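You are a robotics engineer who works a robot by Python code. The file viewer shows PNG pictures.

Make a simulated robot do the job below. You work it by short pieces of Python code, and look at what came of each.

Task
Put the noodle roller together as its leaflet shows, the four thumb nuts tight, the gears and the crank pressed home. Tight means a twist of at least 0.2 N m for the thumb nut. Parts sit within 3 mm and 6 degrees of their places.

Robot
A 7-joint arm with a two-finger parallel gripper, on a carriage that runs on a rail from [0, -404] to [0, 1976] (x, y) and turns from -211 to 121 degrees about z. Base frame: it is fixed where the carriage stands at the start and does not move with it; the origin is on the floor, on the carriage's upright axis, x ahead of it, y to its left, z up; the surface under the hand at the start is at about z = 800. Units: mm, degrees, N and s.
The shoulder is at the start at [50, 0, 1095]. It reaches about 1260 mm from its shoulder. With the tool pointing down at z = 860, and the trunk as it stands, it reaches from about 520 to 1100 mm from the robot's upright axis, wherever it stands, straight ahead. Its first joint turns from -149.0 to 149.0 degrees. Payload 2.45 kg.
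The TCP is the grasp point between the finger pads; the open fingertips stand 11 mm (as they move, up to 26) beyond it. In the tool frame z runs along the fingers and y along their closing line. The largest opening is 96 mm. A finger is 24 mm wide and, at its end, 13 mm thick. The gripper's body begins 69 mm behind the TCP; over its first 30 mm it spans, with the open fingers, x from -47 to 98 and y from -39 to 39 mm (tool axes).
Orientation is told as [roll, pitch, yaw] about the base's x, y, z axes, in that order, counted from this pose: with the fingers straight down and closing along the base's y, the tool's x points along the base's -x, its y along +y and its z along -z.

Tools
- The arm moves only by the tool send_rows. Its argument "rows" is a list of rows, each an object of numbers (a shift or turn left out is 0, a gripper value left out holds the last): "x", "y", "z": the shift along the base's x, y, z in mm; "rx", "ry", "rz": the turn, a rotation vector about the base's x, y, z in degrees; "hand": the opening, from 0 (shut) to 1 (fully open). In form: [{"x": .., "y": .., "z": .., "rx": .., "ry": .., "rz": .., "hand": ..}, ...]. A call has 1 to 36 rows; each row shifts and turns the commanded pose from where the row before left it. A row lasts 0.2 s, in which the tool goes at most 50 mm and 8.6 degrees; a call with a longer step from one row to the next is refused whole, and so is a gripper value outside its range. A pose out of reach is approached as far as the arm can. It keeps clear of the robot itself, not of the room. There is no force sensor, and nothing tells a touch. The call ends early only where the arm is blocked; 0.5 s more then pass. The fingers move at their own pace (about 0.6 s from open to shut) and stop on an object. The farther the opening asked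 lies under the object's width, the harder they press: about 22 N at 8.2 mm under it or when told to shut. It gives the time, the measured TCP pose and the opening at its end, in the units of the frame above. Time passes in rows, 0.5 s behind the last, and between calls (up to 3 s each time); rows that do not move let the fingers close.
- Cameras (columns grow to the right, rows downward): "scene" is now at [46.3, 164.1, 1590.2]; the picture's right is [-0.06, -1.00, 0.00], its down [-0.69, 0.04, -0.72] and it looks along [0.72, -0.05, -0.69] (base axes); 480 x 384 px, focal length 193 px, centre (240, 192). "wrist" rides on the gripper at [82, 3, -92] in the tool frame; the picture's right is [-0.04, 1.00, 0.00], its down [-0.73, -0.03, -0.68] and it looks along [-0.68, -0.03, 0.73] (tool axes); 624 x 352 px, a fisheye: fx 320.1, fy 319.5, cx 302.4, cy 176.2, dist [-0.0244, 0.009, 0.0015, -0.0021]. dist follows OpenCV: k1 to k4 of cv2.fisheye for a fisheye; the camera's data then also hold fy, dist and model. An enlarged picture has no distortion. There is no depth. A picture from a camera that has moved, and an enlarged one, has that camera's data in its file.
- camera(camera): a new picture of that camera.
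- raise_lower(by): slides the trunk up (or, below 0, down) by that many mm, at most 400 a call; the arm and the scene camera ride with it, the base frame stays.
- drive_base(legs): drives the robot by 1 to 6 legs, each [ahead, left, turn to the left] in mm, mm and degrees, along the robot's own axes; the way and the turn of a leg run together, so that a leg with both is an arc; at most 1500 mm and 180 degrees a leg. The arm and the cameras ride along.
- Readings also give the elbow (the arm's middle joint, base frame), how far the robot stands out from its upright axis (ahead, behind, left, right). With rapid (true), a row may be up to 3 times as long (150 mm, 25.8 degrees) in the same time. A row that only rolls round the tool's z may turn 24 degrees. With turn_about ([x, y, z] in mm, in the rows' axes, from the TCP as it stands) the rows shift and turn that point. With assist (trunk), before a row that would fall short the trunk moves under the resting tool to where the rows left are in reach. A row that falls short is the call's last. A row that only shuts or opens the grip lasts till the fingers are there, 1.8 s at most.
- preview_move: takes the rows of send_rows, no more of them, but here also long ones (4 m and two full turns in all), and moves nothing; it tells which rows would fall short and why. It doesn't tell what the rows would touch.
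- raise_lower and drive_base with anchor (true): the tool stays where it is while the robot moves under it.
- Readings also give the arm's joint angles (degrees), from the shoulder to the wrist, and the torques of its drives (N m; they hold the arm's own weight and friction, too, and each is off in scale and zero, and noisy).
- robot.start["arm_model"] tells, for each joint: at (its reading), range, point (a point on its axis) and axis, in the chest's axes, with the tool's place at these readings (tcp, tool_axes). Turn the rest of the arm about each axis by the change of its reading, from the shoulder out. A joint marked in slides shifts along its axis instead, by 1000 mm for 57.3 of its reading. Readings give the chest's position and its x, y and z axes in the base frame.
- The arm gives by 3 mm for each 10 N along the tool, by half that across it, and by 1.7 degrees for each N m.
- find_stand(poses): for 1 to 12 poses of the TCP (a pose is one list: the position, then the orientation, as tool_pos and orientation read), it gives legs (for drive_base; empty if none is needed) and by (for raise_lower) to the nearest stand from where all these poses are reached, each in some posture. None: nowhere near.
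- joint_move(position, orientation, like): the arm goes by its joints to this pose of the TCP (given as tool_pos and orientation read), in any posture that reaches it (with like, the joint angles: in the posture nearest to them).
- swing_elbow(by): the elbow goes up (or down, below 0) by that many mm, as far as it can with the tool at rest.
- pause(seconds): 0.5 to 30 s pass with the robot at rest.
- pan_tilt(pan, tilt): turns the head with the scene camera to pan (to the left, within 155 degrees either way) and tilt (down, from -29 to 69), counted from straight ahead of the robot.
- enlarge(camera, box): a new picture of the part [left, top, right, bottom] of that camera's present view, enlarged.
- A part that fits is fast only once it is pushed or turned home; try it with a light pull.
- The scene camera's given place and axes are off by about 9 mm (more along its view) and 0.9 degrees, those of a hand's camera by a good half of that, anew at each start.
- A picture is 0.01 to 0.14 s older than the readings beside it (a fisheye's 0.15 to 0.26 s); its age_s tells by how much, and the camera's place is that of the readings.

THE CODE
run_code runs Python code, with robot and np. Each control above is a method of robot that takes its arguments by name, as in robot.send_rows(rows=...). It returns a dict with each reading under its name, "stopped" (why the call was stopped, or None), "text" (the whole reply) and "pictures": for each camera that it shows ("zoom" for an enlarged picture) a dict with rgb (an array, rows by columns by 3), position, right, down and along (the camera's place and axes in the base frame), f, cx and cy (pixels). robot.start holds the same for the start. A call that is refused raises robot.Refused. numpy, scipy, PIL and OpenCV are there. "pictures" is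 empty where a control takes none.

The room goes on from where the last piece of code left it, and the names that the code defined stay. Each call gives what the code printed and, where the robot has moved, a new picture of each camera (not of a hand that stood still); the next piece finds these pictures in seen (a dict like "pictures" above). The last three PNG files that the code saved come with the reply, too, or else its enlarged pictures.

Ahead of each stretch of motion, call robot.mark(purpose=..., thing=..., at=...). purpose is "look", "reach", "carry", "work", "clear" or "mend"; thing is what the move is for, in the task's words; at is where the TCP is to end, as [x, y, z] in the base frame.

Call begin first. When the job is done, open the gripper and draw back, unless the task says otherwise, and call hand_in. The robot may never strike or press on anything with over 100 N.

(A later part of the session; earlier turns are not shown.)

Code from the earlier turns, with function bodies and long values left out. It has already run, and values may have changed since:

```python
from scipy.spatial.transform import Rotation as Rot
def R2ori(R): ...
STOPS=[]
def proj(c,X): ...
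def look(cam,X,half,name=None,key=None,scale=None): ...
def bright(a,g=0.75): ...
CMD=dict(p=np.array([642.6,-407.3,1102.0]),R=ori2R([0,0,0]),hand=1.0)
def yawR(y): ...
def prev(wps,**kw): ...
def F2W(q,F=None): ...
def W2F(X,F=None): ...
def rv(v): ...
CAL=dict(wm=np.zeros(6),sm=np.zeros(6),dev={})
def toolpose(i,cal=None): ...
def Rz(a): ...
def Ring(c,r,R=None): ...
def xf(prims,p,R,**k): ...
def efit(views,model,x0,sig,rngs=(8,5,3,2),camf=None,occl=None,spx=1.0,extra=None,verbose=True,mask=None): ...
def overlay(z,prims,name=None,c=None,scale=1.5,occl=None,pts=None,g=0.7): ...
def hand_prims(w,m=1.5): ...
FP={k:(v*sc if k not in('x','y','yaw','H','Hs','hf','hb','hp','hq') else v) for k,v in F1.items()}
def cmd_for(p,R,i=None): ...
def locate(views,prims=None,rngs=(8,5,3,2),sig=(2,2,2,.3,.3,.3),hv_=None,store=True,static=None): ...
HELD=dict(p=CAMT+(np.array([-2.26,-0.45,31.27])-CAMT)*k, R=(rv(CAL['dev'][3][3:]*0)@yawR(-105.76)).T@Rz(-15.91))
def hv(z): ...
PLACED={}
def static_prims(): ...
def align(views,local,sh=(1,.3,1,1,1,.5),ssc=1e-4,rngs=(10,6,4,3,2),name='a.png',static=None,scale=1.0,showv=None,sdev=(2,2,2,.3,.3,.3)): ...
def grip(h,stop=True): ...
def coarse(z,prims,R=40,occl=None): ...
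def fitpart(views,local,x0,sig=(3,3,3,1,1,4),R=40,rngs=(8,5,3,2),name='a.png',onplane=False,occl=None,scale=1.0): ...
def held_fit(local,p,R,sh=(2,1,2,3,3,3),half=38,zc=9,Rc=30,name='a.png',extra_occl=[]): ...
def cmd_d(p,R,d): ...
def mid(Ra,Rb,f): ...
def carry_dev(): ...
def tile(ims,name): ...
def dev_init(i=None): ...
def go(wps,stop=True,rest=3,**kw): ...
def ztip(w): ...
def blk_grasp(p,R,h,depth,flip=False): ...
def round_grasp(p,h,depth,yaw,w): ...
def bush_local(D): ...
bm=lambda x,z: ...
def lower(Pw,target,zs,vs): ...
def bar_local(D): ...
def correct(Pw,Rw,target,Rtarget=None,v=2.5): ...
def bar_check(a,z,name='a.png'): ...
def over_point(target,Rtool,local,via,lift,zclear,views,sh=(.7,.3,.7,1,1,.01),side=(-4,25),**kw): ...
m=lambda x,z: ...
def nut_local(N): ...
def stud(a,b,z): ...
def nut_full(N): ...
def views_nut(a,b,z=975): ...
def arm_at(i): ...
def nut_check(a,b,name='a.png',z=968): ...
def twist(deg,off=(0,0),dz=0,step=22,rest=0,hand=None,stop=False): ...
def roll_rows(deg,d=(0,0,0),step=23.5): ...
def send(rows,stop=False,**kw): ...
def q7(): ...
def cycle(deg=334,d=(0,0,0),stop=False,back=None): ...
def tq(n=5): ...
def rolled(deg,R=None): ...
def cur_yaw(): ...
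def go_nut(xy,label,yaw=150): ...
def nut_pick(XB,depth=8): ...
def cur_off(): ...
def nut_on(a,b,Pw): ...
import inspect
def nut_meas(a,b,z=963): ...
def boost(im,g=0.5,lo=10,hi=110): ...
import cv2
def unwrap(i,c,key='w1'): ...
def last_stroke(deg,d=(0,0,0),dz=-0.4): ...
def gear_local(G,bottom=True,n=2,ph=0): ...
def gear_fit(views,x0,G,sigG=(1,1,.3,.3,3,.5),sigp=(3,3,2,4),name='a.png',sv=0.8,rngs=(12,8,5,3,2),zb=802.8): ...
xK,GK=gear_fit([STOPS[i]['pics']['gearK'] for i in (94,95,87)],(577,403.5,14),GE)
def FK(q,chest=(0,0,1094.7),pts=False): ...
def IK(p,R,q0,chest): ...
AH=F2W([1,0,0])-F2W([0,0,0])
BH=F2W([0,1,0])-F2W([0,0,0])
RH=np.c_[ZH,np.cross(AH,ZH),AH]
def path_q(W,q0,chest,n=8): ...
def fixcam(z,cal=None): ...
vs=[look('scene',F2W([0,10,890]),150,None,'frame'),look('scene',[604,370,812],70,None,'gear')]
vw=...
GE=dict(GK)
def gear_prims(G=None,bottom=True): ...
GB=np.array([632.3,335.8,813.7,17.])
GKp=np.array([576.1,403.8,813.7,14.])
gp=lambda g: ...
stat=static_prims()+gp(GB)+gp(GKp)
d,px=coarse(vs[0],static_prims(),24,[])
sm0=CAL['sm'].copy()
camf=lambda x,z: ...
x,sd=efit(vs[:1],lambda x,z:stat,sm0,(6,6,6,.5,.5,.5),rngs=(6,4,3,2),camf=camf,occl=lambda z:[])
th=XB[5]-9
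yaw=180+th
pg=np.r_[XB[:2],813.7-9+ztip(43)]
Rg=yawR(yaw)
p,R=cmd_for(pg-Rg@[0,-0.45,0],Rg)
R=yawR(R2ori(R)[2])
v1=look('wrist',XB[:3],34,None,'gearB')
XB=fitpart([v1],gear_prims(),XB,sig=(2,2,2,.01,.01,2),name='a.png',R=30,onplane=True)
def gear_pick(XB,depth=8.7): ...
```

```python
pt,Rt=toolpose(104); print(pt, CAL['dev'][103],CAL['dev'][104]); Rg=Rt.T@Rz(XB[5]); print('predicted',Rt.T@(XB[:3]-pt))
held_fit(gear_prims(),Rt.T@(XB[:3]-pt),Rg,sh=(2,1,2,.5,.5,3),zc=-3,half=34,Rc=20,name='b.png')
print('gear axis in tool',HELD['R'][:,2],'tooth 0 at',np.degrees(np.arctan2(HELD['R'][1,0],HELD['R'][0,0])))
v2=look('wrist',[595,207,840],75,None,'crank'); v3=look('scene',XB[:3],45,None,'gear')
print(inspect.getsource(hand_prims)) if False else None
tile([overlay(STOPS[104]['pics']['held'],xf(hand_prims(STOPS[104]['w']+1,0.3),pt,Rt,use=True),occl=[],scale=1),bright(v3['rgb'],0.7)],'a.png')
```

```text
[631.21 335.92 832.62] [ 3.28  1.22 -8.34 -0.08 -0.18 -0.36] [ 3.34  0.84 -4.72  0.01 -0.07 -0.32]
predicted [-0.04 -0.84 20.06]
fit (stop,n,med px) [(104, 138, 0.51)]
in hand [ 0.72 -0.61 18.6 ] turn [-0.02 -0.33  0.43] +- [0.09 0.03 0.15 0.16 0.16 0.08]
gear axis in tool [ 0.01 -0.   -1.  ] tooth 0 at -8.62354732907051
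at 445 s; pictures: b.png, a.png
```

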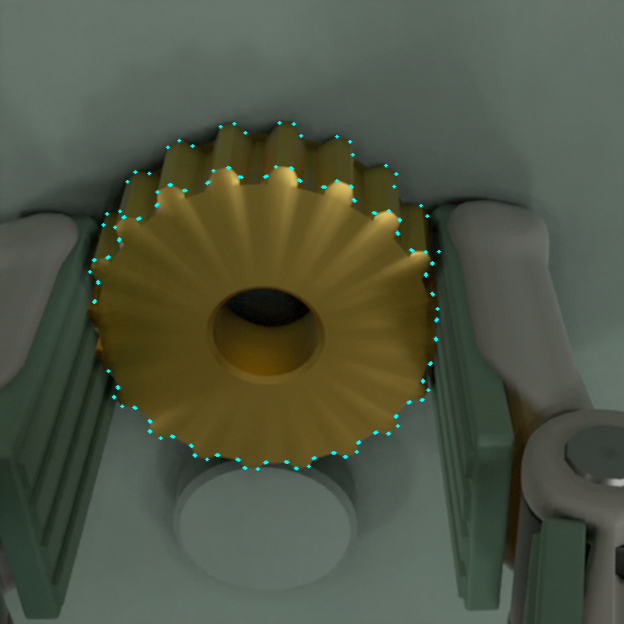

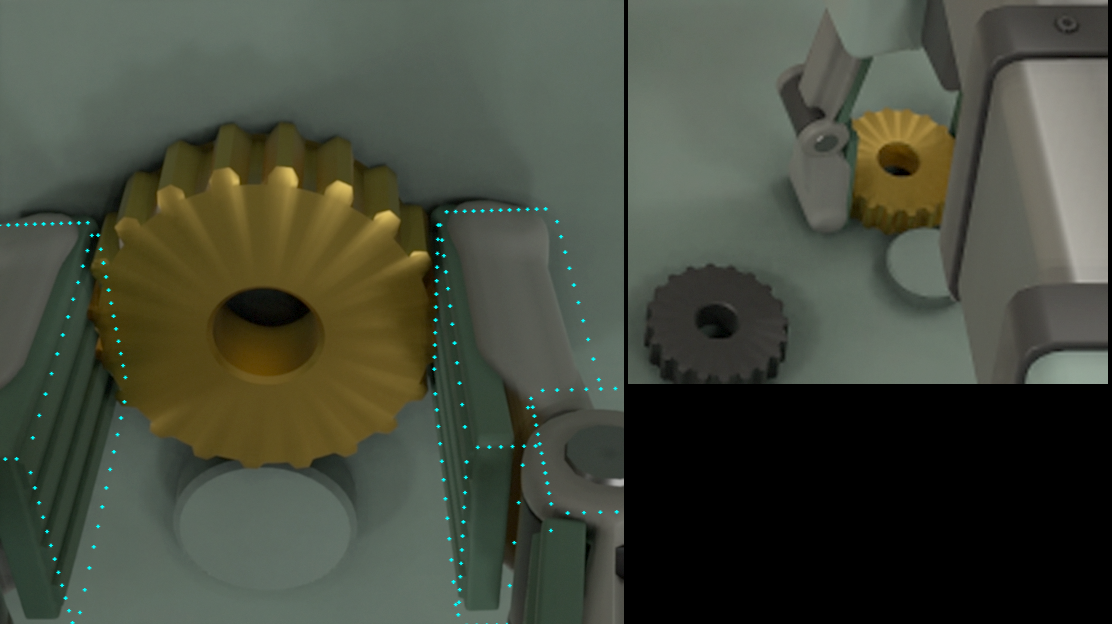

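```python
CH=np.array([-0.4,382,1094.6]); DEVH=np.r_[3,1,-8.,0,0,-0.3]
print(PLACED['roll1'][0].keys(), [ (q['t'],W2F(q['c']).round(1),round(q.get('r',0),1),round(q.get('hl',0),1)) for q in PLACED['roll1']+PLACED['roll2']])
ZL,ZU=871.7,913.6
def hor_cmd(a,z,roll=0,b=0,d=None):
    """command that puts the held part's origin on the shaft's axis at a"""
    R=rv(AH*roll)@RH; p=F2W([a,b,z])-R@HELD['p']; return cmd_d(p,R,DEVH if d is None else d)
p5,R5=hor_cmd(-150-10.7,ZL); P0,Ra=CMD['p'].copy(),CMD['R'].copy()
W=[(P0+[0,0,60],Ra),(np.array([632,255,965.]),mid(Ra,R5,0.2)),(np.array([600,70,965.]),mid(Ra,R5,0.55)),(p5-AH*14+BH*50+[0,0,28],mid(Ra,R5,0.9)),(p5-AH*12,R5),(p5,R5,None,10)]
Q=path_q([(P0,Ra)]+[w[:2] for w in W],STOPS[-1]['q'],CH,4); print(Q.round(1))
prev(W)
```

```text
dict_keys(['t', 'c', 'r', 'hl', 'R', 'use', 'solid', 'caps', 'side']) [('cyl', array([  0.2,  -0. , 871.7]), 20.1, 68.4), ('cyl', array([ 82.5,  -0. , 871.7]), 6.0, 13.8), ('cyl', array([-99. ,   0. , 871.7]), 6.0, 30.8), ('cyl', array([ -1. ,   0. , 913.6]), 20.1, 68.4), ('cyl', array([ 81.3,   0. , 913.6]), 6.0, 13.8), ('cyl', array([-90.4,  -0. , 913.6]), 6.0, 21.0)]
[[  4.6  87.5   3.5   3.5   0.  -87.5 167.3]
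 [  4.6  88.9   3.4   3.4   0.  -89.  167.3]
 [  4.6  90.4   3.4   3.4   0.  -90.4 167.3]
 [  4.6  91.9   3.5   3.5   0.  -91.9 167.3]
 [  6.7  93.6   3.1   3.1   0.4 -89.1 165.9]
 [  8.9  95.2   2.7   2.7   1.1 -86.3 164.4]
 [ 11.2  96.8   2.4   2.4   2.1 -83.4 162.9]
 [ 13.5  98.2   2.2   2.2   3.5 -80.5 161.2]
 [ 19.3  97.3   1.5   1.5   7.3 -72.4 156.1]
 [ 25.4  95.8   1.    1.   13.1 -64.5 149.7]
 [ 31.5  93.8   0.8   0.8  21.1 -57.1 141.7]
 [ 37.6  91.3   0.8   0.8  31.6 -51.  131.6]
 [ 43.2  86.7   0.7   0.7  45.7 -45.4 118. ]
 [ 48.5  82.    0.8   0.8  62.3 -43.  102.1]
 [ 53.4  77.3   1.3   1.3  78.9 -44.2  86.6]
 [ 57.7  73.1   2.    2.   93.2 -48.1  73.9]
 [ 58.6  71.8   2.3   2.3  96.9 -49.4  70.7]
 [ 59.5  70.5   2.7   2.7 100.5 -50.9  67.7]
 [ 60.2  69.3   3.1   3.1 103.8 -52.4  65.1]
 [ 61.   68.2   3.5   3.5 106.9 -54.   62.7]
 [ 60.7  68.3   3.5   3.5 106.9 -53.8  62.7]
 [ 60.5  68.4   3.6   3.6 107.  -53.6  62.7]
 [ 60.3  68.4   3.6   3.6 107.1 -53.3  62.7]
 [ 60.   68.5   3.7   3.7 107.2 -53.1  62.7]]
18 every row is in reach
at 445 s; pictures: scene, wrist
```

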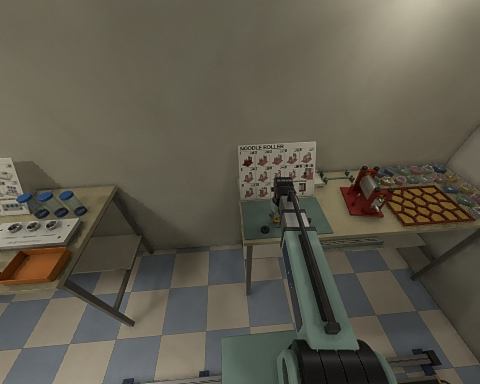

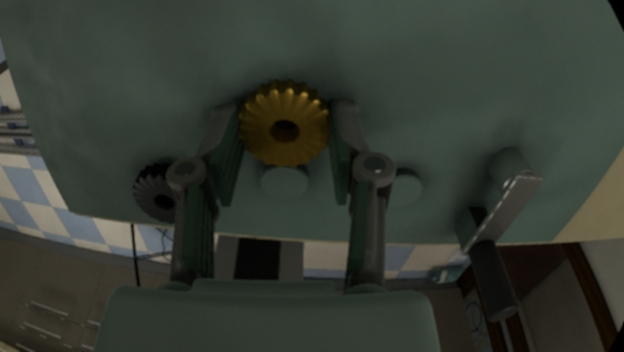

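```python
robot.mark(purpose='carry',thing='brass gear',at=[float(v) for v in hor_cmd(-95.5-10.7,ZL)[0]])
go(W,rest=4); dev_init()
def views_gear(z,a=-150):
    return [look('wrist',F2W([a,0,z]),42,None,'w1'),look('wrist',F2W([-95,5,905]),95,None,'w2'),look('scene',F2W([(a-100)/2,0,z+10]),62,None,'s1')]
V=views_gear(ZL,-160); pt,Rt=toolpose(len(STOPS)-1)
M=static_prims()+xf(gear_prims(),pt+Rt@HELD['p'],Rt@HELD['R'])
tile([overlay(v,M,occl=hv(v),scale=1 if v['cam']=='wrist' else 1.6) for v in V],'a.png')
```

```text
t 449.3 pos [538.8, -130.8, 871.4] ori [179.7, 89.8, -10.7] w 39.8 err [ 2.51 -0.38 -7.58] [-0.04 -0.2  -0.2 ] stopped None
   q [60.1, 67.8, 3.8, 3.8, 108.1, -53.2, 61.6] tq [0.49, 16.8, -13.93, -10.41, 1.26, -0.71, -0.2] chest [-0.4, 381.9, 1094.5]
   stop 105 cam in tool [ 83.12   4.45 -92.63] [-0.6782, -0.0269, 0.7344]
at 449 s; pictures: scene, wrist, a.png
```

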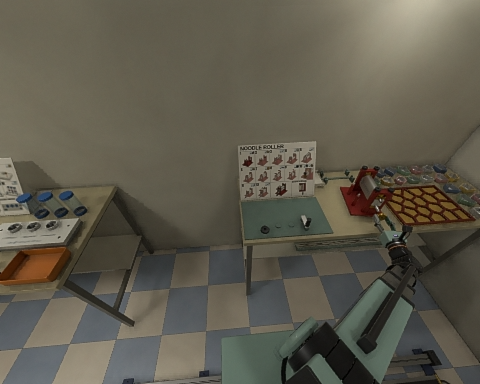

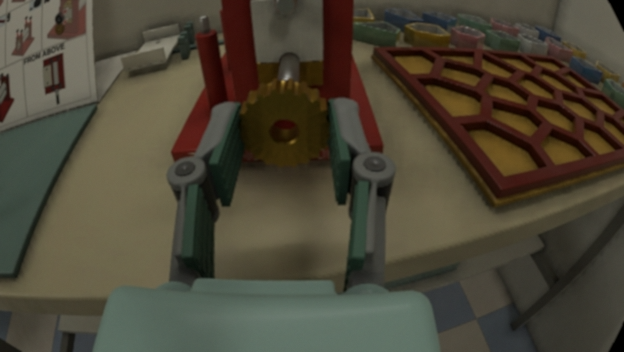

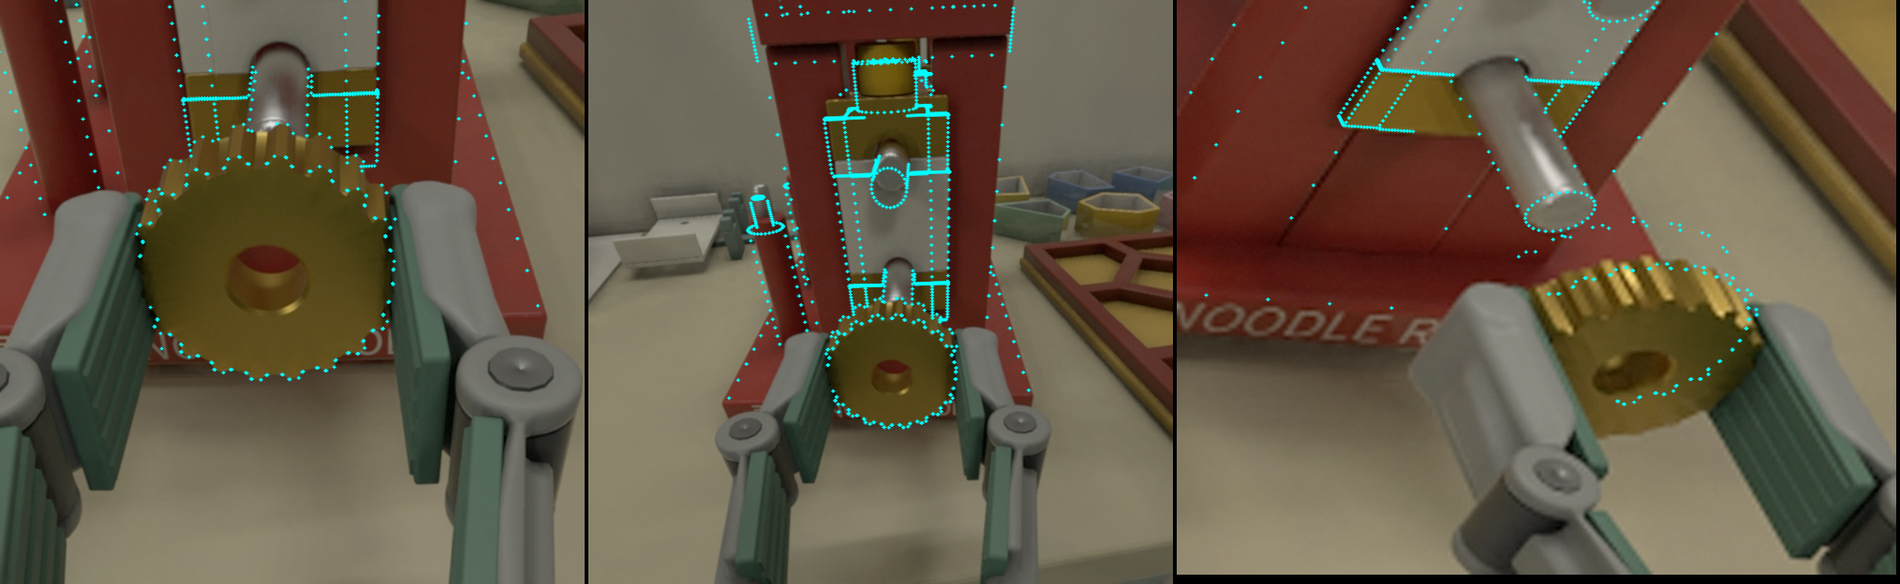

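```python
i=len(STOPS)-1; d=CAL['dev'][i].copy(); print(d); CAL['dev'][i][:3]+=np.array([-2.5,0,-5.5])
locate(V[:2],prims=static_prims(),rngs=(16,10,6,3,2),sig=(5,5,5,.7,.7,.7),hv_=lambda z:hv(z)+[dict(q,use=False) for q in xf(gear_prims(),toolpose(i)[0]+toolpose(i)[1]@HELD['p'],toolpose(i)[1]@HELD['R'])])
pt,Rt=toolpose(i); M=static_prims()+xf(gear_prims(),pt+Rt@HELD['p'],Rt@HELD['R'])
tile([overlay(v,M,occl=hv(v),scale=1 if v['cam']=='wrist' else 1.6) for v in V],'a.png')
```

```text
[ 2.31  1.18 -8.58  0.01 -0.13 -0.4 ]
fit (stop,n,med px) [(105, 273, 0.78), (105, 948, 0.65)]
dev 105 [ -1.07   1.2  -13.05  -0.21  -0.44   0.07] +- [0.11 0.08 0.1  0.03 0.05 0.04] read [ 2.51 -0.38 -7.58]
at 449 s; pictures: a.png
```

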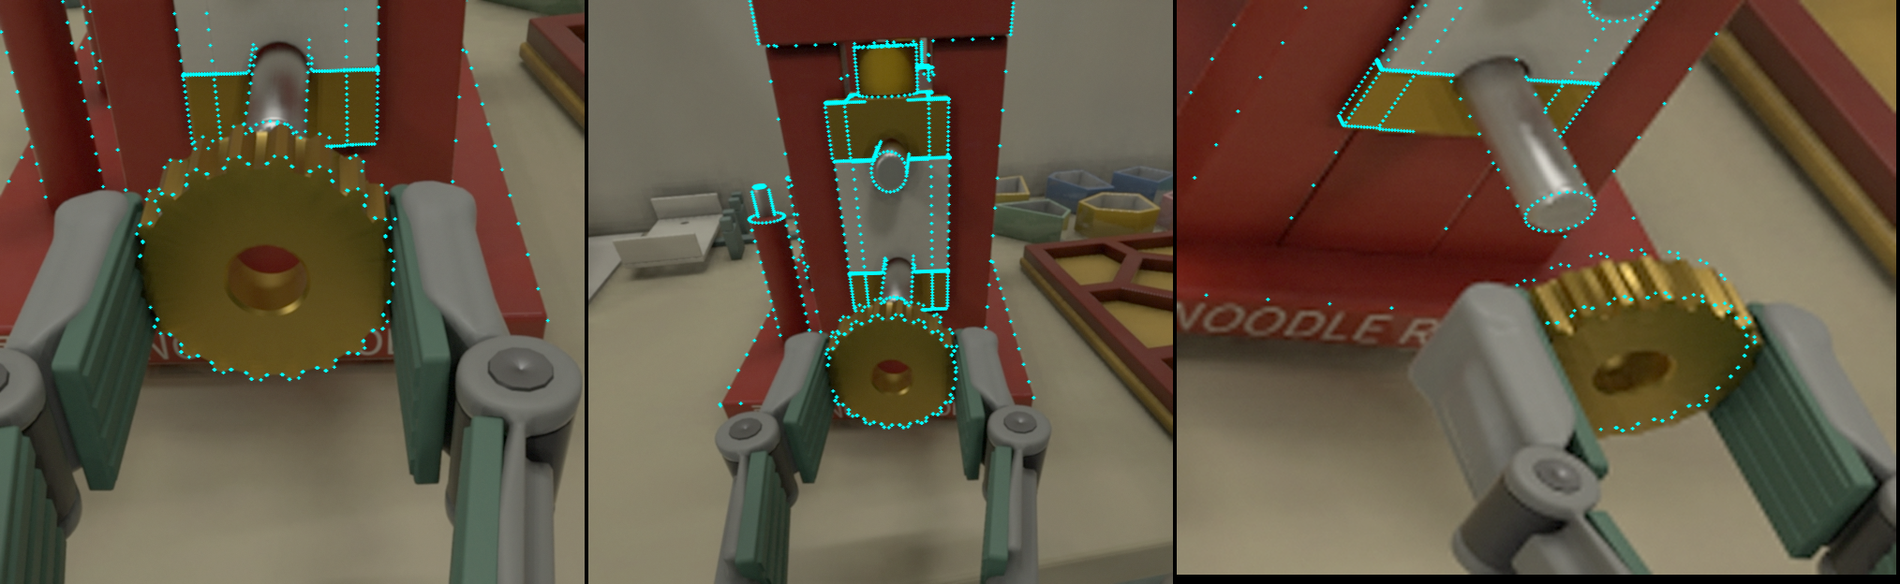

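```python
H0=dict(HELD)
def gear_fit_prims(G=None):
    G=G or GE
    return gear_prims(G)+[Ring([0,0,-0.7],G['rb'])]
V=V[:2]+[look('scene',F2W([-140,0,872]),48,None,'s1'),look('scene',F2W([-90,10,895]),100,None,'s2')]
Pw,Rw,k=align(V,gear_fit_prims(),sh=(.3,.2,.3,.7,.7,.5),ssc=0.03,rngs=(10,6,4,3,2),showv=[V[0],V[2]])
print('axis in frame',Rz(FP['yaw']).T@Rw[:,2])
```

```text
fit (stop,n,med px) [(105, 407, 0.72), (105, 1085, 0.63), (105, 297, 0.77), (105, 919, 0.62)]
dev [ -1.19   1.28 -13.3   -0.23  -0.6    0.05] [0.11 0.07 0.08 0.03 0.04 0.03] 
held d [ 0.02 -0.03 -0.08 -0.2   0.24 -0.23] [0.09 0.03 0.14 0.16 0.15 0.09] scale 0.9822 0.0017 scn [-0.01  0.01  0.03]
in hand [ 2.21 -0.44 16.42] | in frame [-167.08   -0.55  868.07] rot [-93.02 -81.02  93.1 ]
axis in frame [-1.   -0.   -0.01]
at 449 s; pictures: a.png
```

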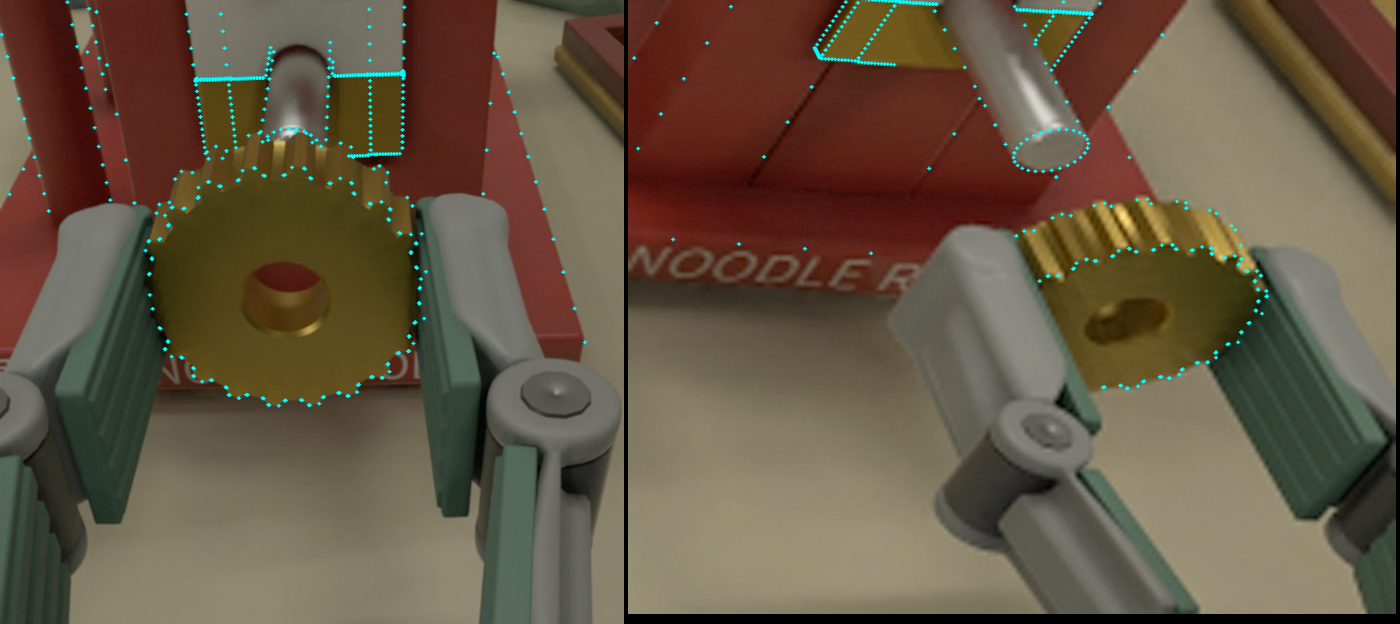

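```python
GE={k_:v*k for k_,v in GE.items()}; print(GE)
def axis_fix(Rw,want=None):
    want=-AH if want is None else want; c=np.cross(Rw[:,2],want); return rv(np.degrees(c))
def move_held(Pw,Rw,pts,fix=True):
    """pts: [(a,b,z,v)], targets of the held part's origin in frame coordinates"""
    Rd=axis_fix(Rw) if fix else np.eye(3); arm=CMD['R']@HELD['p']; R=Rd@CMD['R']
    go([(CMD['p']+(F2W(p_[:3])-Pw)+arm-Rd@arm,R,None,p_[3]) for p_ in pts]); carry_dev()
def gear_check(z,a,sh=(.3,.2,.5,.7,.7,.5),rngs=(8,5,3,2)):
    V=[look('wrist',F2W([a,0,z]),42,None,'w1'),look('wrist',F2W([-95,5,905]),95,None,'w2'),look('scene',F2W([a+8,0,z]),48,None,'s1'),look('scene',F2W([-90,10,895]),100,None,'s2')]
    Pw,Rw,k=align(V,gear_prims(),sh=sh,rngs=rngs,showv=[V[0],V[2]]); print('axis in frame',(Rz(FP['yaw']).T@Rw[:,2]).round(4).tolist()); return Pw,Rw
move_held(Pw,Rw,[(-153,0,ZL,8),(-143.5,0,ZL,4)])
Pw,Rw=gear_check(ZL,-143)
```

```text
{'Rt': np.float64(21.364433508416965), 'Rr': np.float64(20.01688351947015), 'wt': np.float64(0.8207822605675363), 'wr': np.float64(1.757716695698641), 'T': np.float64(10.483437151261832), 'rc': np.float64(6.875666957450059), 'rb': np.float64(6.188100261705053)}
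t 451.3 pos [559.8, -134.7, 877.7] ori [18.1, 89.8, -172.2] w 39.8 err [ 0.23 -0.56 -5.04] [-0.11 -0.26  0.02] stopped None
   q [58.3, 68.9, 4.1, 4.1, 107.9, -51.0, 62.6] tq [1.06, 17.15, -12.42, -10.19, 1.24, -0.67, -0.08] chest [-0.4, 382.0, 1094.5]
   stop 106 cam in tool [ 81.99   2.31 -91.34] [-0.6784, -0.0254, 0.7342]
fit (stop,n,med px) [(106, 297, 0.58), (106, 998, 0.63), (106, 332, 0.67), (106, 883, 0.62)]
dev [ -2.2    1.54 -11.86  -0.22  -0.59   0.03] [0.09 0.06 0.07 0.03 0.04 0.04] 
held d [-0.2   0.01  0.37  0.06 -0.56  0.24] [0.07 0.03 0.1  0.17 0.13 0.1 ] scale 1.0 0.0001 scn [ 0.01 -0.01  0.  ]
in hand [ 2.01 -0.43 16.79] | in frame [-144.16    0.06  872.93] rot [-86.27 -81.26  86.35]
axis in frame [-1.0, -0.0006, 0.0099]
at 451 s; pictures: scene, wrist, a.png
```

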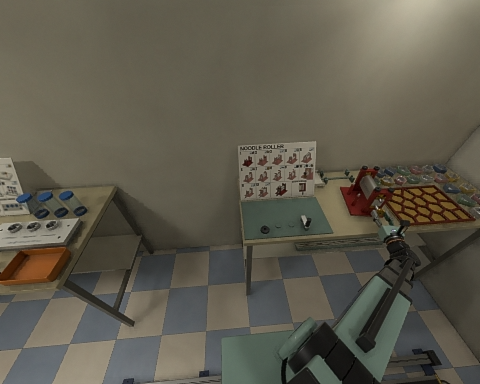

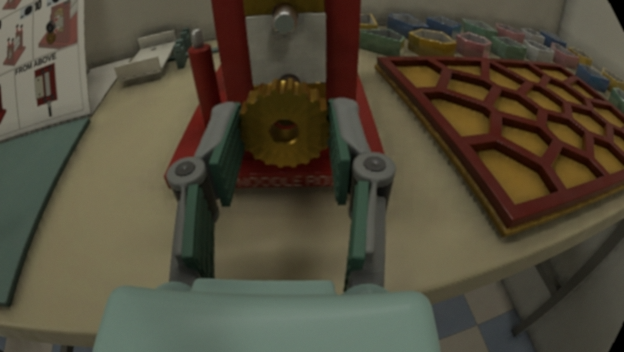

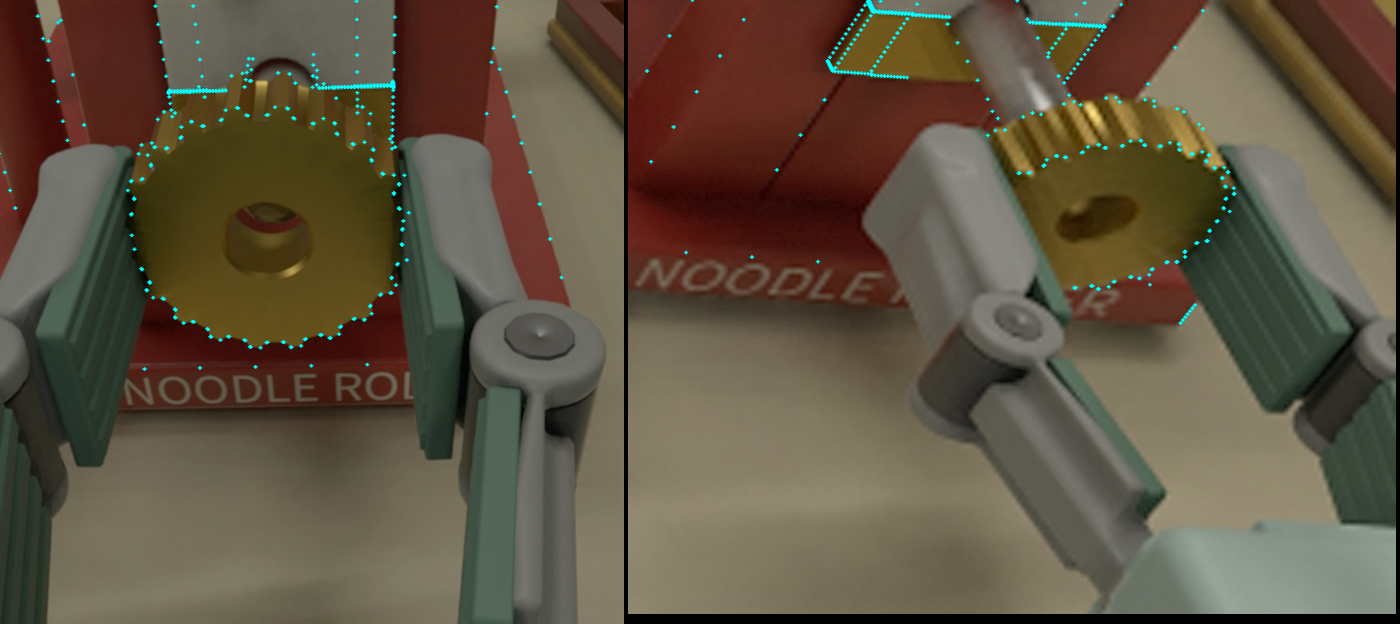

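```python
move_held(Pw,Rw,[(-142.5,0,ZL+0.1,1.2),(-138,0,ZL+0.1,1.5),(-132,0,ZL+0.1,2.5)],fix=False)
Pw,Rw=gear_check(ZL,-132)
```

```text
t 454.0 pos [573.6, -137.2, 876.0] ori [18.3, 89.8, -172.0] w 39.8 err [ 2.08 -0.79 -5.61] [-0.11 -0.26  0.02] stopped None
   q [57.4, 69.1, 4.3, 4.3, 108.2, -50.2, 62.4] tq [2.12, 17.78, -11.78, -8.23, 1.47, -0.78, -0.15] chest [-0.4, 382.0, 1094.5]
   stop 107 cam in tool [ 81.38   2.76 -94.41] [-0.6787, -0.0266, 0.7339]
fit (stop,n,med px) [(107, 260, 0.53), (107, 924, 0.66), (107, 349, 0.66), (107, 872, 0.63)]
dev [ -2.54   1.67 -12.28  -0.3   -0.53   0.14] [0.09 0.06 0.06 0.04 0.04 0.04] 
held d [-0.2   0.02  0.34  0.38 -0.32  0.04] [0.07 0.03 0.1  0.18 0.14 0.1 ] scale 1.0 0.0001 scn [ 0.03 -0.04 -0.02]
in hand [ 1.81 -0.42 17.13] | in frame [-132.02    0.09  871.17] rot [-83.88 -81.18  84.48]
axis in frame [-0.9998, -0.0092, 0.0163]
at 454 s; pictures: scene, wrist, a.png
```

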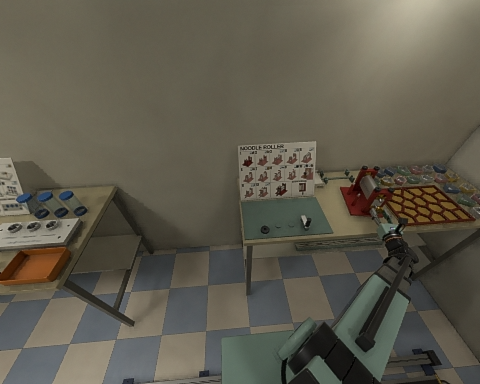

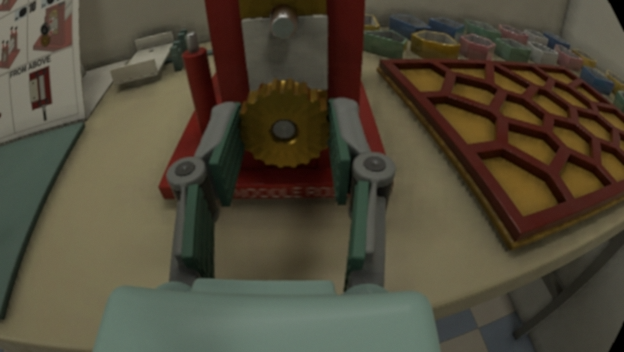

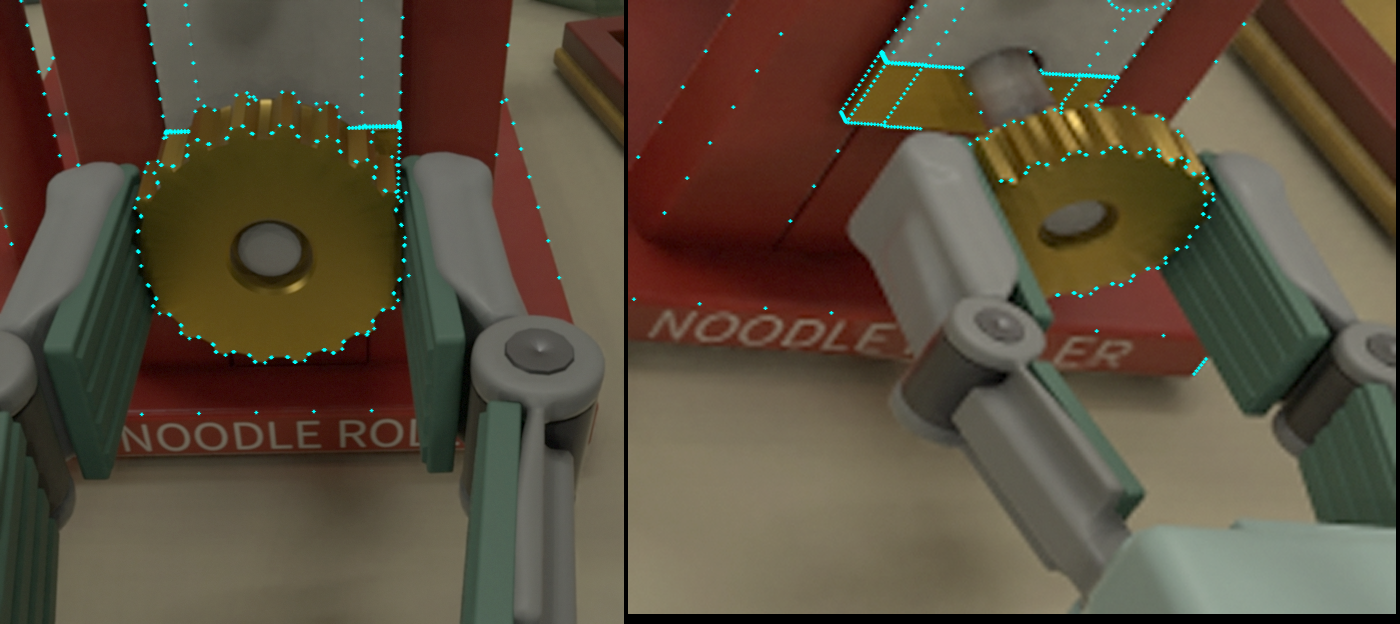

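```python
move_held(Pw,Rw,[(-115,0,ZL-0.3,6),(-108,0,ZL-0.3,2.5)],fix=False)
Pw,Rw=gear_check(ZL,-108)
```

```text
t 456.3 pos [595.0, -140.6, 876.0] ori [11.6, 89.8, -178.7] w 39.8 err [-0.12  0.28 -5.83] [-0.09 -0.26  0.02] stopped None
   q [55.7, 69.7, 4.8, 4.8, 108.7, -48.5, 62.6] tq [1.37, 19.83, -12.94, -11.18, 1.69, -0.95, -0.1] chest [-0.3, 381.9, 1094.5]
   stop 108 cam in tool [ 81.79   4.29 -90.68] [-0.6792, -0.0258, 0.7335]
fit (stop,n,med px) [(108, 228, 0.6), (108, 903, 0.65), (108, 315, 0.66), (108, 706, 0.56)]
dev [ -3.12   1.79 -12.15  -0.18  -0.54   0.09] [0.09 0.04 0.05 0.04 0.06 0.04] 
held d [-0.04 -0.05  0.06 -0.24  0.04 -0.11] [0.07 0.03 0.1  0.18 0.17 0.11] scale 1.0 0.0001 scn [ 0.07 -0.04 -0.04]
in hand [ 1.78 -0.47 17.19] | in frame [-108.54    0.04  871.49] rot [-84.08 -81.2   84.4 ]
axis in frame [-0.9999, -0.0044, 0.0158]
at 456 s; pictures: scene, wrist, a.png
```

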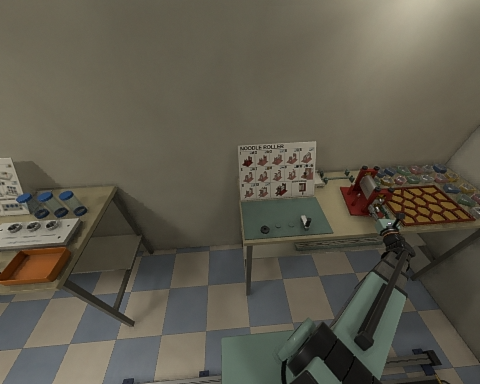

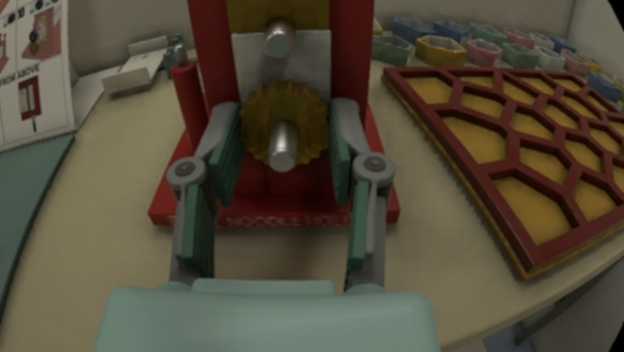

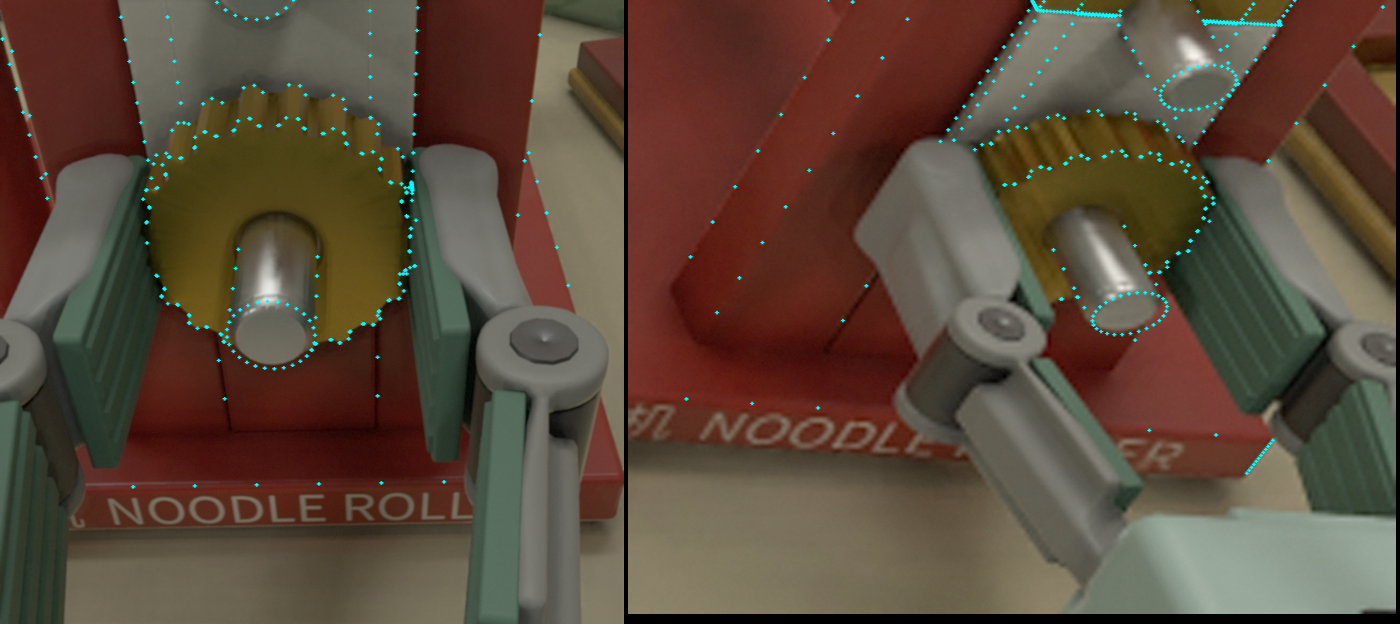

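```python
robot.mark(purpose='work',thing='brass gear',at=[float(v) for v in CMD['p']+AH*9])
def force_est(tq,q,tq0):
    """rough tool force from the drive torques' change"""
    J=np.zeros((6,7)); P,R=FK(q,CH)
    for j in range(7):
        dq=np.array(q,float); dq[j]+=0.01; P2,R2=FK(dq,CH); J[:3,j]=(P2-P)/1000/np.radians(0.01); J[3:,j]=Rot.from_matrix(R2@R.T).as_rotvec()/np.radians(0.01)
    w=1/np.array([1,1.2,1.5,1.5,.2,.15,.1]); F=np.linalg.lstsq((J[:3].T)*w[:,None],(np.array(tq)-tq0)*w,rcond=None)[0]
    return np.array([F@AH,F@BH,F[2]])
TQ0=np.mean([STOPS[i]['tq'] for i in (106,107,108)],0)
go([(CMD['p']+AH*9,CMD['R'],None,1.8)]); carry_dev(); print('F',force_est(STOPS[-1]['tq'],STOPS[-1]['q'],TQ0))
i=len(STOPS)-1; CAL['dev'][i][:3]+=(STOPS[i]['pos']-STOPS[i]['cmd'])-(STOPS[i-1]['pos']-STOPS[i-1]['cmd'])
Pw,Rw=gear_check(ZL,-105,sh=(.3,.2,1.5,.7,.7,.5),rngs=(14,8,5,3,2))
```

```text
t 458.4 pos [600.1, -143.5, 876.8] ori [41.0, 89.8, -149.2] w 39.6 err [-3.87 -0.98 -5.03] [-0.19 -0.29  0.12] stopped None
   q [55.4, 69.7, 4.9, 4.9, 109.0, -48.2, 62.4] tq [-4.34, 20.11, -3.76, -1.47, 1.46, -0.74, -0.01] chest [0.2, 382.1, 1095.2]
   stop 109 cam in tool [ 81.65   1.39 -93.27] [-0.6792, -0.0265, 0.7335]
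F [13.08  0.   -0.26]
fit (stop,n,med px) [(109, 162, 0.77), (109, 870, 0.66), (109, 291, 0.69), (109, 695, 0.62)]
dev [ -8.49   2.79 -11.58  -0.35  -0.7   -0.02] [0.1  0.05 0.06 0.04 0.06 0.05] 
held d [ 0.4   0.57 -1.65  1.5  -1.58 -0.32] [0.09 0.05 0.14 0.3  0.33 0.19] scale 1.0 0.0001 scn [ 0.12 -0.09 -0.14]
in hand [ 2.17  0.11 15.54] | in frame [-106.65   -0.56  872.5 ] rot [-75.81 -80.52  77.62]
axis in frame [-0.9988, -0.0282, 0.0404]
at 458 s; pictures: scene, wrist, a.png
```

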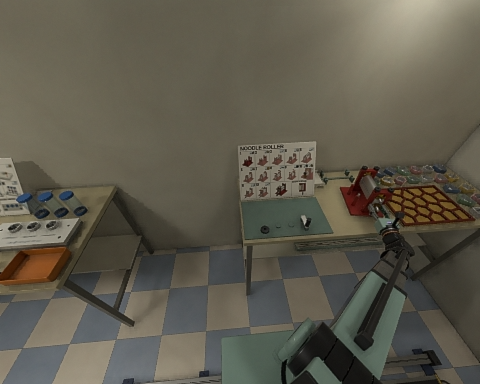

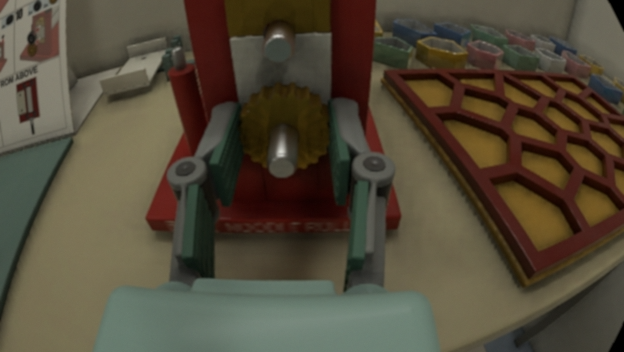

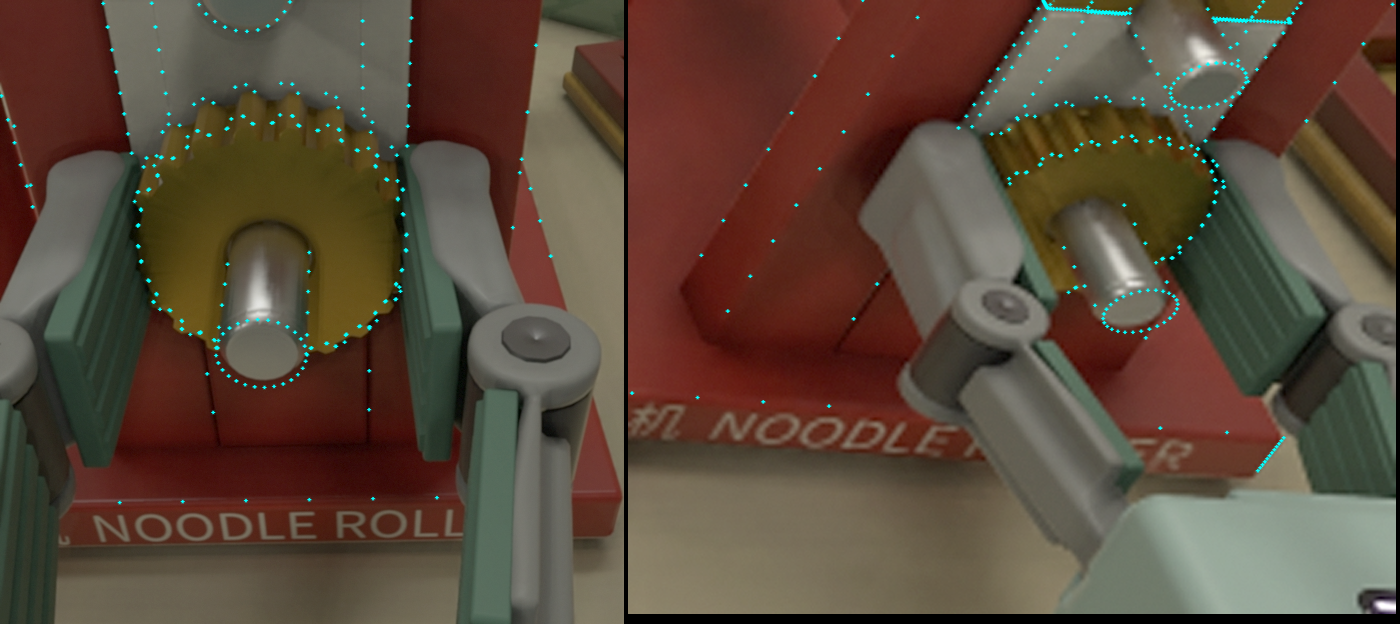

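```python
def flow(za,zb,X,h=14):
    a=cv2.cvtColor(za['rgb'],cv2.COLOR_RGB2GRAY).astype(np.float32); b=cv2.cvtColor(zb['rgb'],cv2.COLOR_RGB2GRAY).astype(np.float32)
    c=fixcam(za); u=proj(c,X)[0]; pa=np.array([[u]],np.float32)
    a8=np.clip(a*255/np.percentile(a,99),0,255).astype(np.uint8); b8=np.clip(b*255/np.percentile(b,99),0,255).astype(np.uint8)
    pb,st,er=cv2.calcOpticalFlowPyrLK(a8,b8,pa,None,winSize=(2*h+1,2*h+1),maxLevel=1)
    du=(pb-pa)[0,0]; ja=(proj(c,np.array(X)+AH)[0]-u); return du.round(2), round(float(du@ja/(ja@ja)),2)
za,zb=STOPS[108]['pics']['s2'],STOPS[109]['pics']['s2']; print(za['cx'],zb['cx'],za['f'],zb['f'])
for nm_,X in dict(nut=stud(-1,1,974),peg=F2W([-42.2,68.4,890]),base=F2W([-105,50,803]),shaftL=F2W([-129.8,0,ZL]),shaftU=F2W([-111.4,0,ZU]),gear=F2W([-103,0,ZL+21])).items(): print(nm_,flow(za,zb,X))
tile([cv2.resize(bright(z['rgb'],0.6),None,fx=1.9,fy=1.9,interpolation=cv2.INTER_CUBIC) for z in (za,zb)],'b.png')
HELD['p']=np.array([1.6,-0.45,15.]); HELD['R']=H0['R'].copy(); CAL['sm']=CAL['sm']
Pw,Rw=gear_check(ZL,-105,sh=(.5,.2,1.5,.4,.4,.5),rngs=(8,5,3,2))
```

```text
-1262.1 -1262.1 2175.1 2175.1
nut (array([-1.81, -0.12], dtype=float32), 0.53)
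peg (array([-1.41,  0.09], dtype=float32), 0.31)
base (array([-1.17, -0.12], dtype=float32), 0.31)
shaftL (array([-1.9 , -1.87], dtype=float32), 1.25)
shaftU (array([-1.72, -0.82], dtype=float32), 0.78)
gear (array([-0.69, -1.86], dtype=float32), 0.99)
fit (stop,n,med px) [(109, 205, 0.6), (109, 874, 0.68), (109, 307, 0.64), (109, 697, 0.57)]
dev [ -8.35   2.82 -11.7   -0.32  -0.71  -0.05] [0.09 0.05 0.05 0.04 0.06 0.05] 
held d [-0.8   0.01  0.31 -0.16 -0.17  2.54] [0.07 0.03 0.11 0.17 0.16 0.11] scale 1.0 0.0001 scn [ 0.11 -0.07 -0.12]
in hand [ 0.8  -0.44 15.32] | in frame [-106.73    0.03  871.02] rot [-87.39 -83.72  87.37]
axis in frame [-1.0, 0.0006, 0.005]
at 458 s; pictures: b.png, a.png
```

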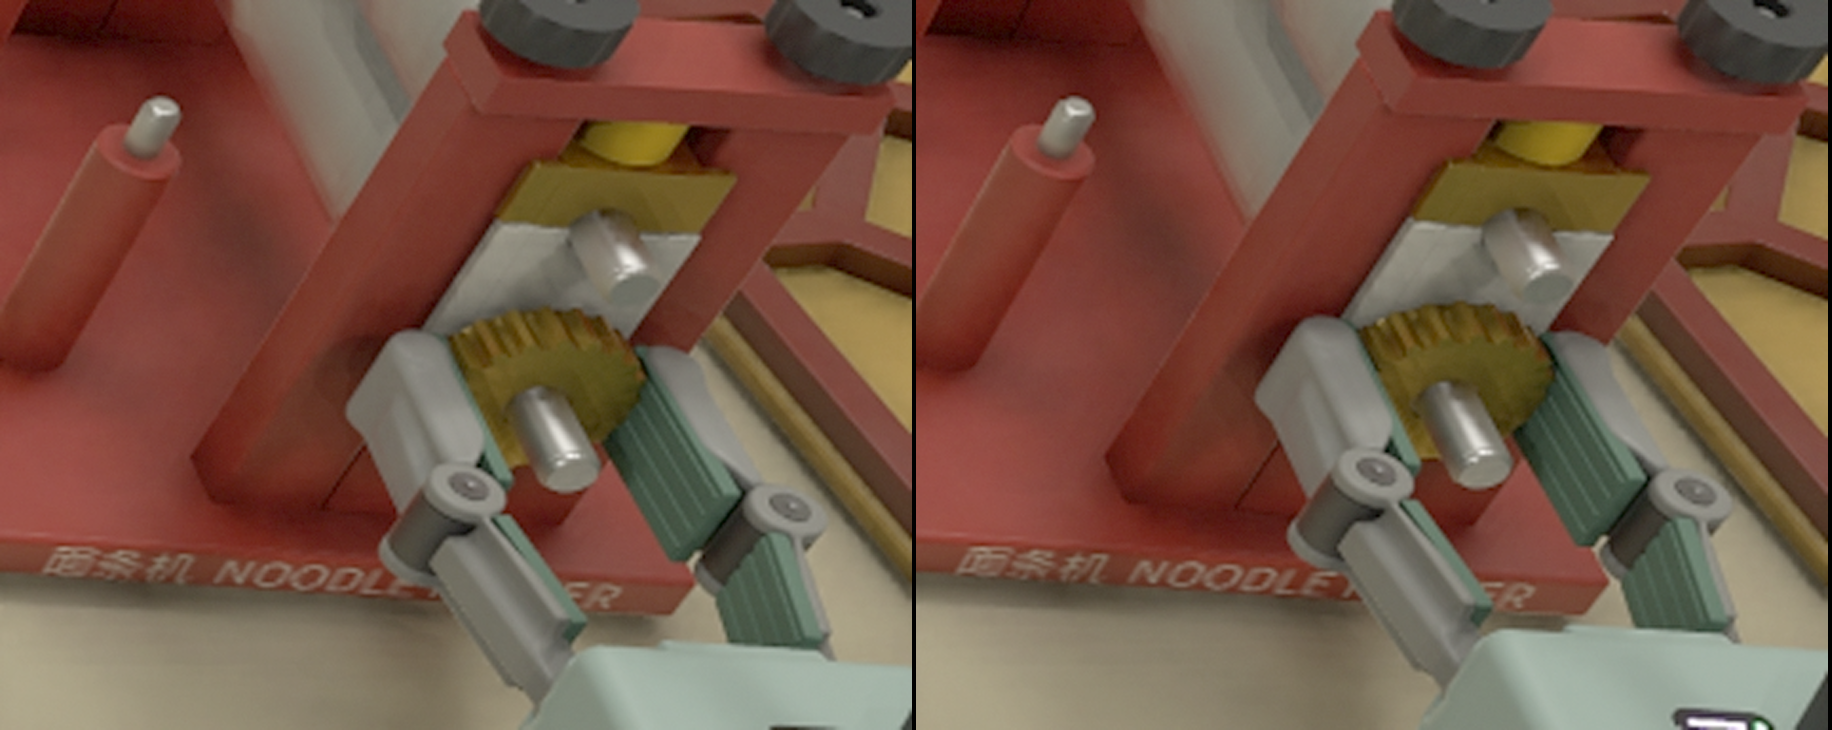

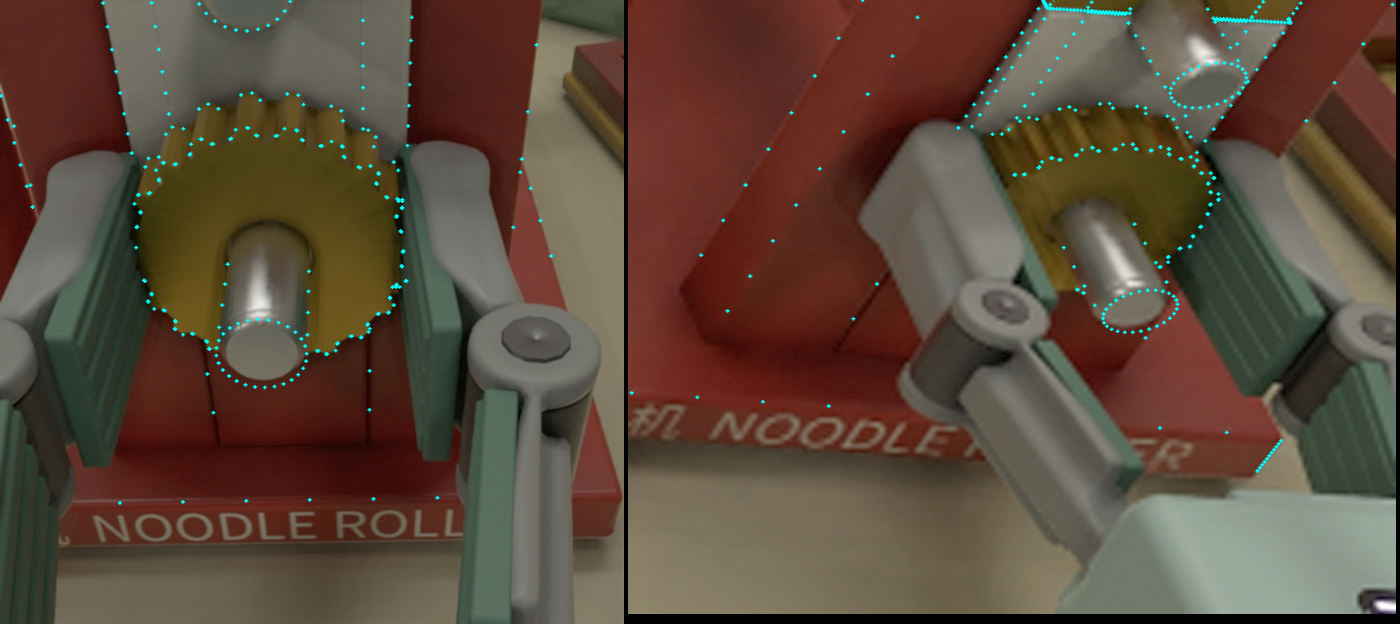

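```python
def dev_track():
    carry_dev(); i=len(STOPS)-1; j=max(k for k in CAL['dev'] if k<i); CAL['dev'][i][:3]+=(STOPS[i]['pos']-STOPS[i]['cmd'])-(STOPS[j]['pos']-STOPS[j]['cmd'])
def flows(i,j,extra={}):
    za,zb=STOPS[i]['pics']['s2'],STOPS[j]['pics']['s2']; assert za['cx']==zb['cx']
    ref=np.mean([flow(za,zb,X)[0] for X in (stud(-1,1,974),stud(-1,-1,974),F2W([-42.2,68.4,890]),F2W([-105,50,803]))],0); c=fixcam(za); print('ref shift',ref)
    for nm_,X in dict(dict(shaftL=F2W([-129.8,0,ZL]),shaftU=F2W([-111.4,0,ZU])),**extra).items():
        du=flow(za,zb,X,10)[0]-ref; ja=proj(c,X+AH)[0]-proj(c,X)[0]; print('  ',nm_,du.round(2),'along a',round(float(du@ja/(ja@ja)),2))
go([(CMD['p']+AH*4,CMD['R'],None,2)]); dev_track(); print('F',force_est(STOPS[-1]['tq'],STOPS[-1]['q'],TQ0))
HELD['p']=HELD['p']-[0,0,1]
Pw,Rw=gear_check(ZL,-105,sh=(.5,.2,1.5,.4,.4,1),rngs=(12,8,5,3,2)); flows(109,110)
```

```text
t 459.9 pos [600.8, -142.1, 877.2] ori [27.2, 89.6, -163.1] w 39.6 err [-7.1   1.15 -4.63] [-0.2  -0.08  0.02] stopped None
   q [55.3, 69.8, 4.9, 4.9, 108.8, -48.0, 62.5] tq [-7.41, 23.55, 0.18, 2.82, 1.79, -1.11, 0.09] chest [-0.2, 382.0, 1095.2]
   stop 110 cam in tool [ 80.71   3.39 -93.24] [-0.6785, -0.0274, 0.7341]
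F [20.71  0.31  2.49]
fit (stop,n,med px) [(110, 207, 0.61), (110, 890, 0.69), (110, 296, 0.82), (110, 688, 0.74)]
dev [-11.69   3.53 -11.71  -0.38  -0.92  -0.07] [0.09 0.05 0.05 0.04 0.05 0.05] 
held d [-0.14 -0.07  0.45 -0.2   0.07  1.2 ] [0.07 0.03 0.1  0.16 0.16 0.11] scale 1.0 0.0001 scn [ 0.16 -0.14 -0.21]
in hand [ 0.66 -0.52 14.76] | in frame [-106.71    0.19  870.92] rot [-89.9  -84.91  89.65]
axis in frame [-1.0, 0.0043, 0.0002]
ref shift [-1.   -0.27]
   shaftL [-0.41 -0.09] along a 0.13
   shaftU [-1.17 -0.72] along a 0.6
at 460 s; pictures: scene, wrist, a.png
```

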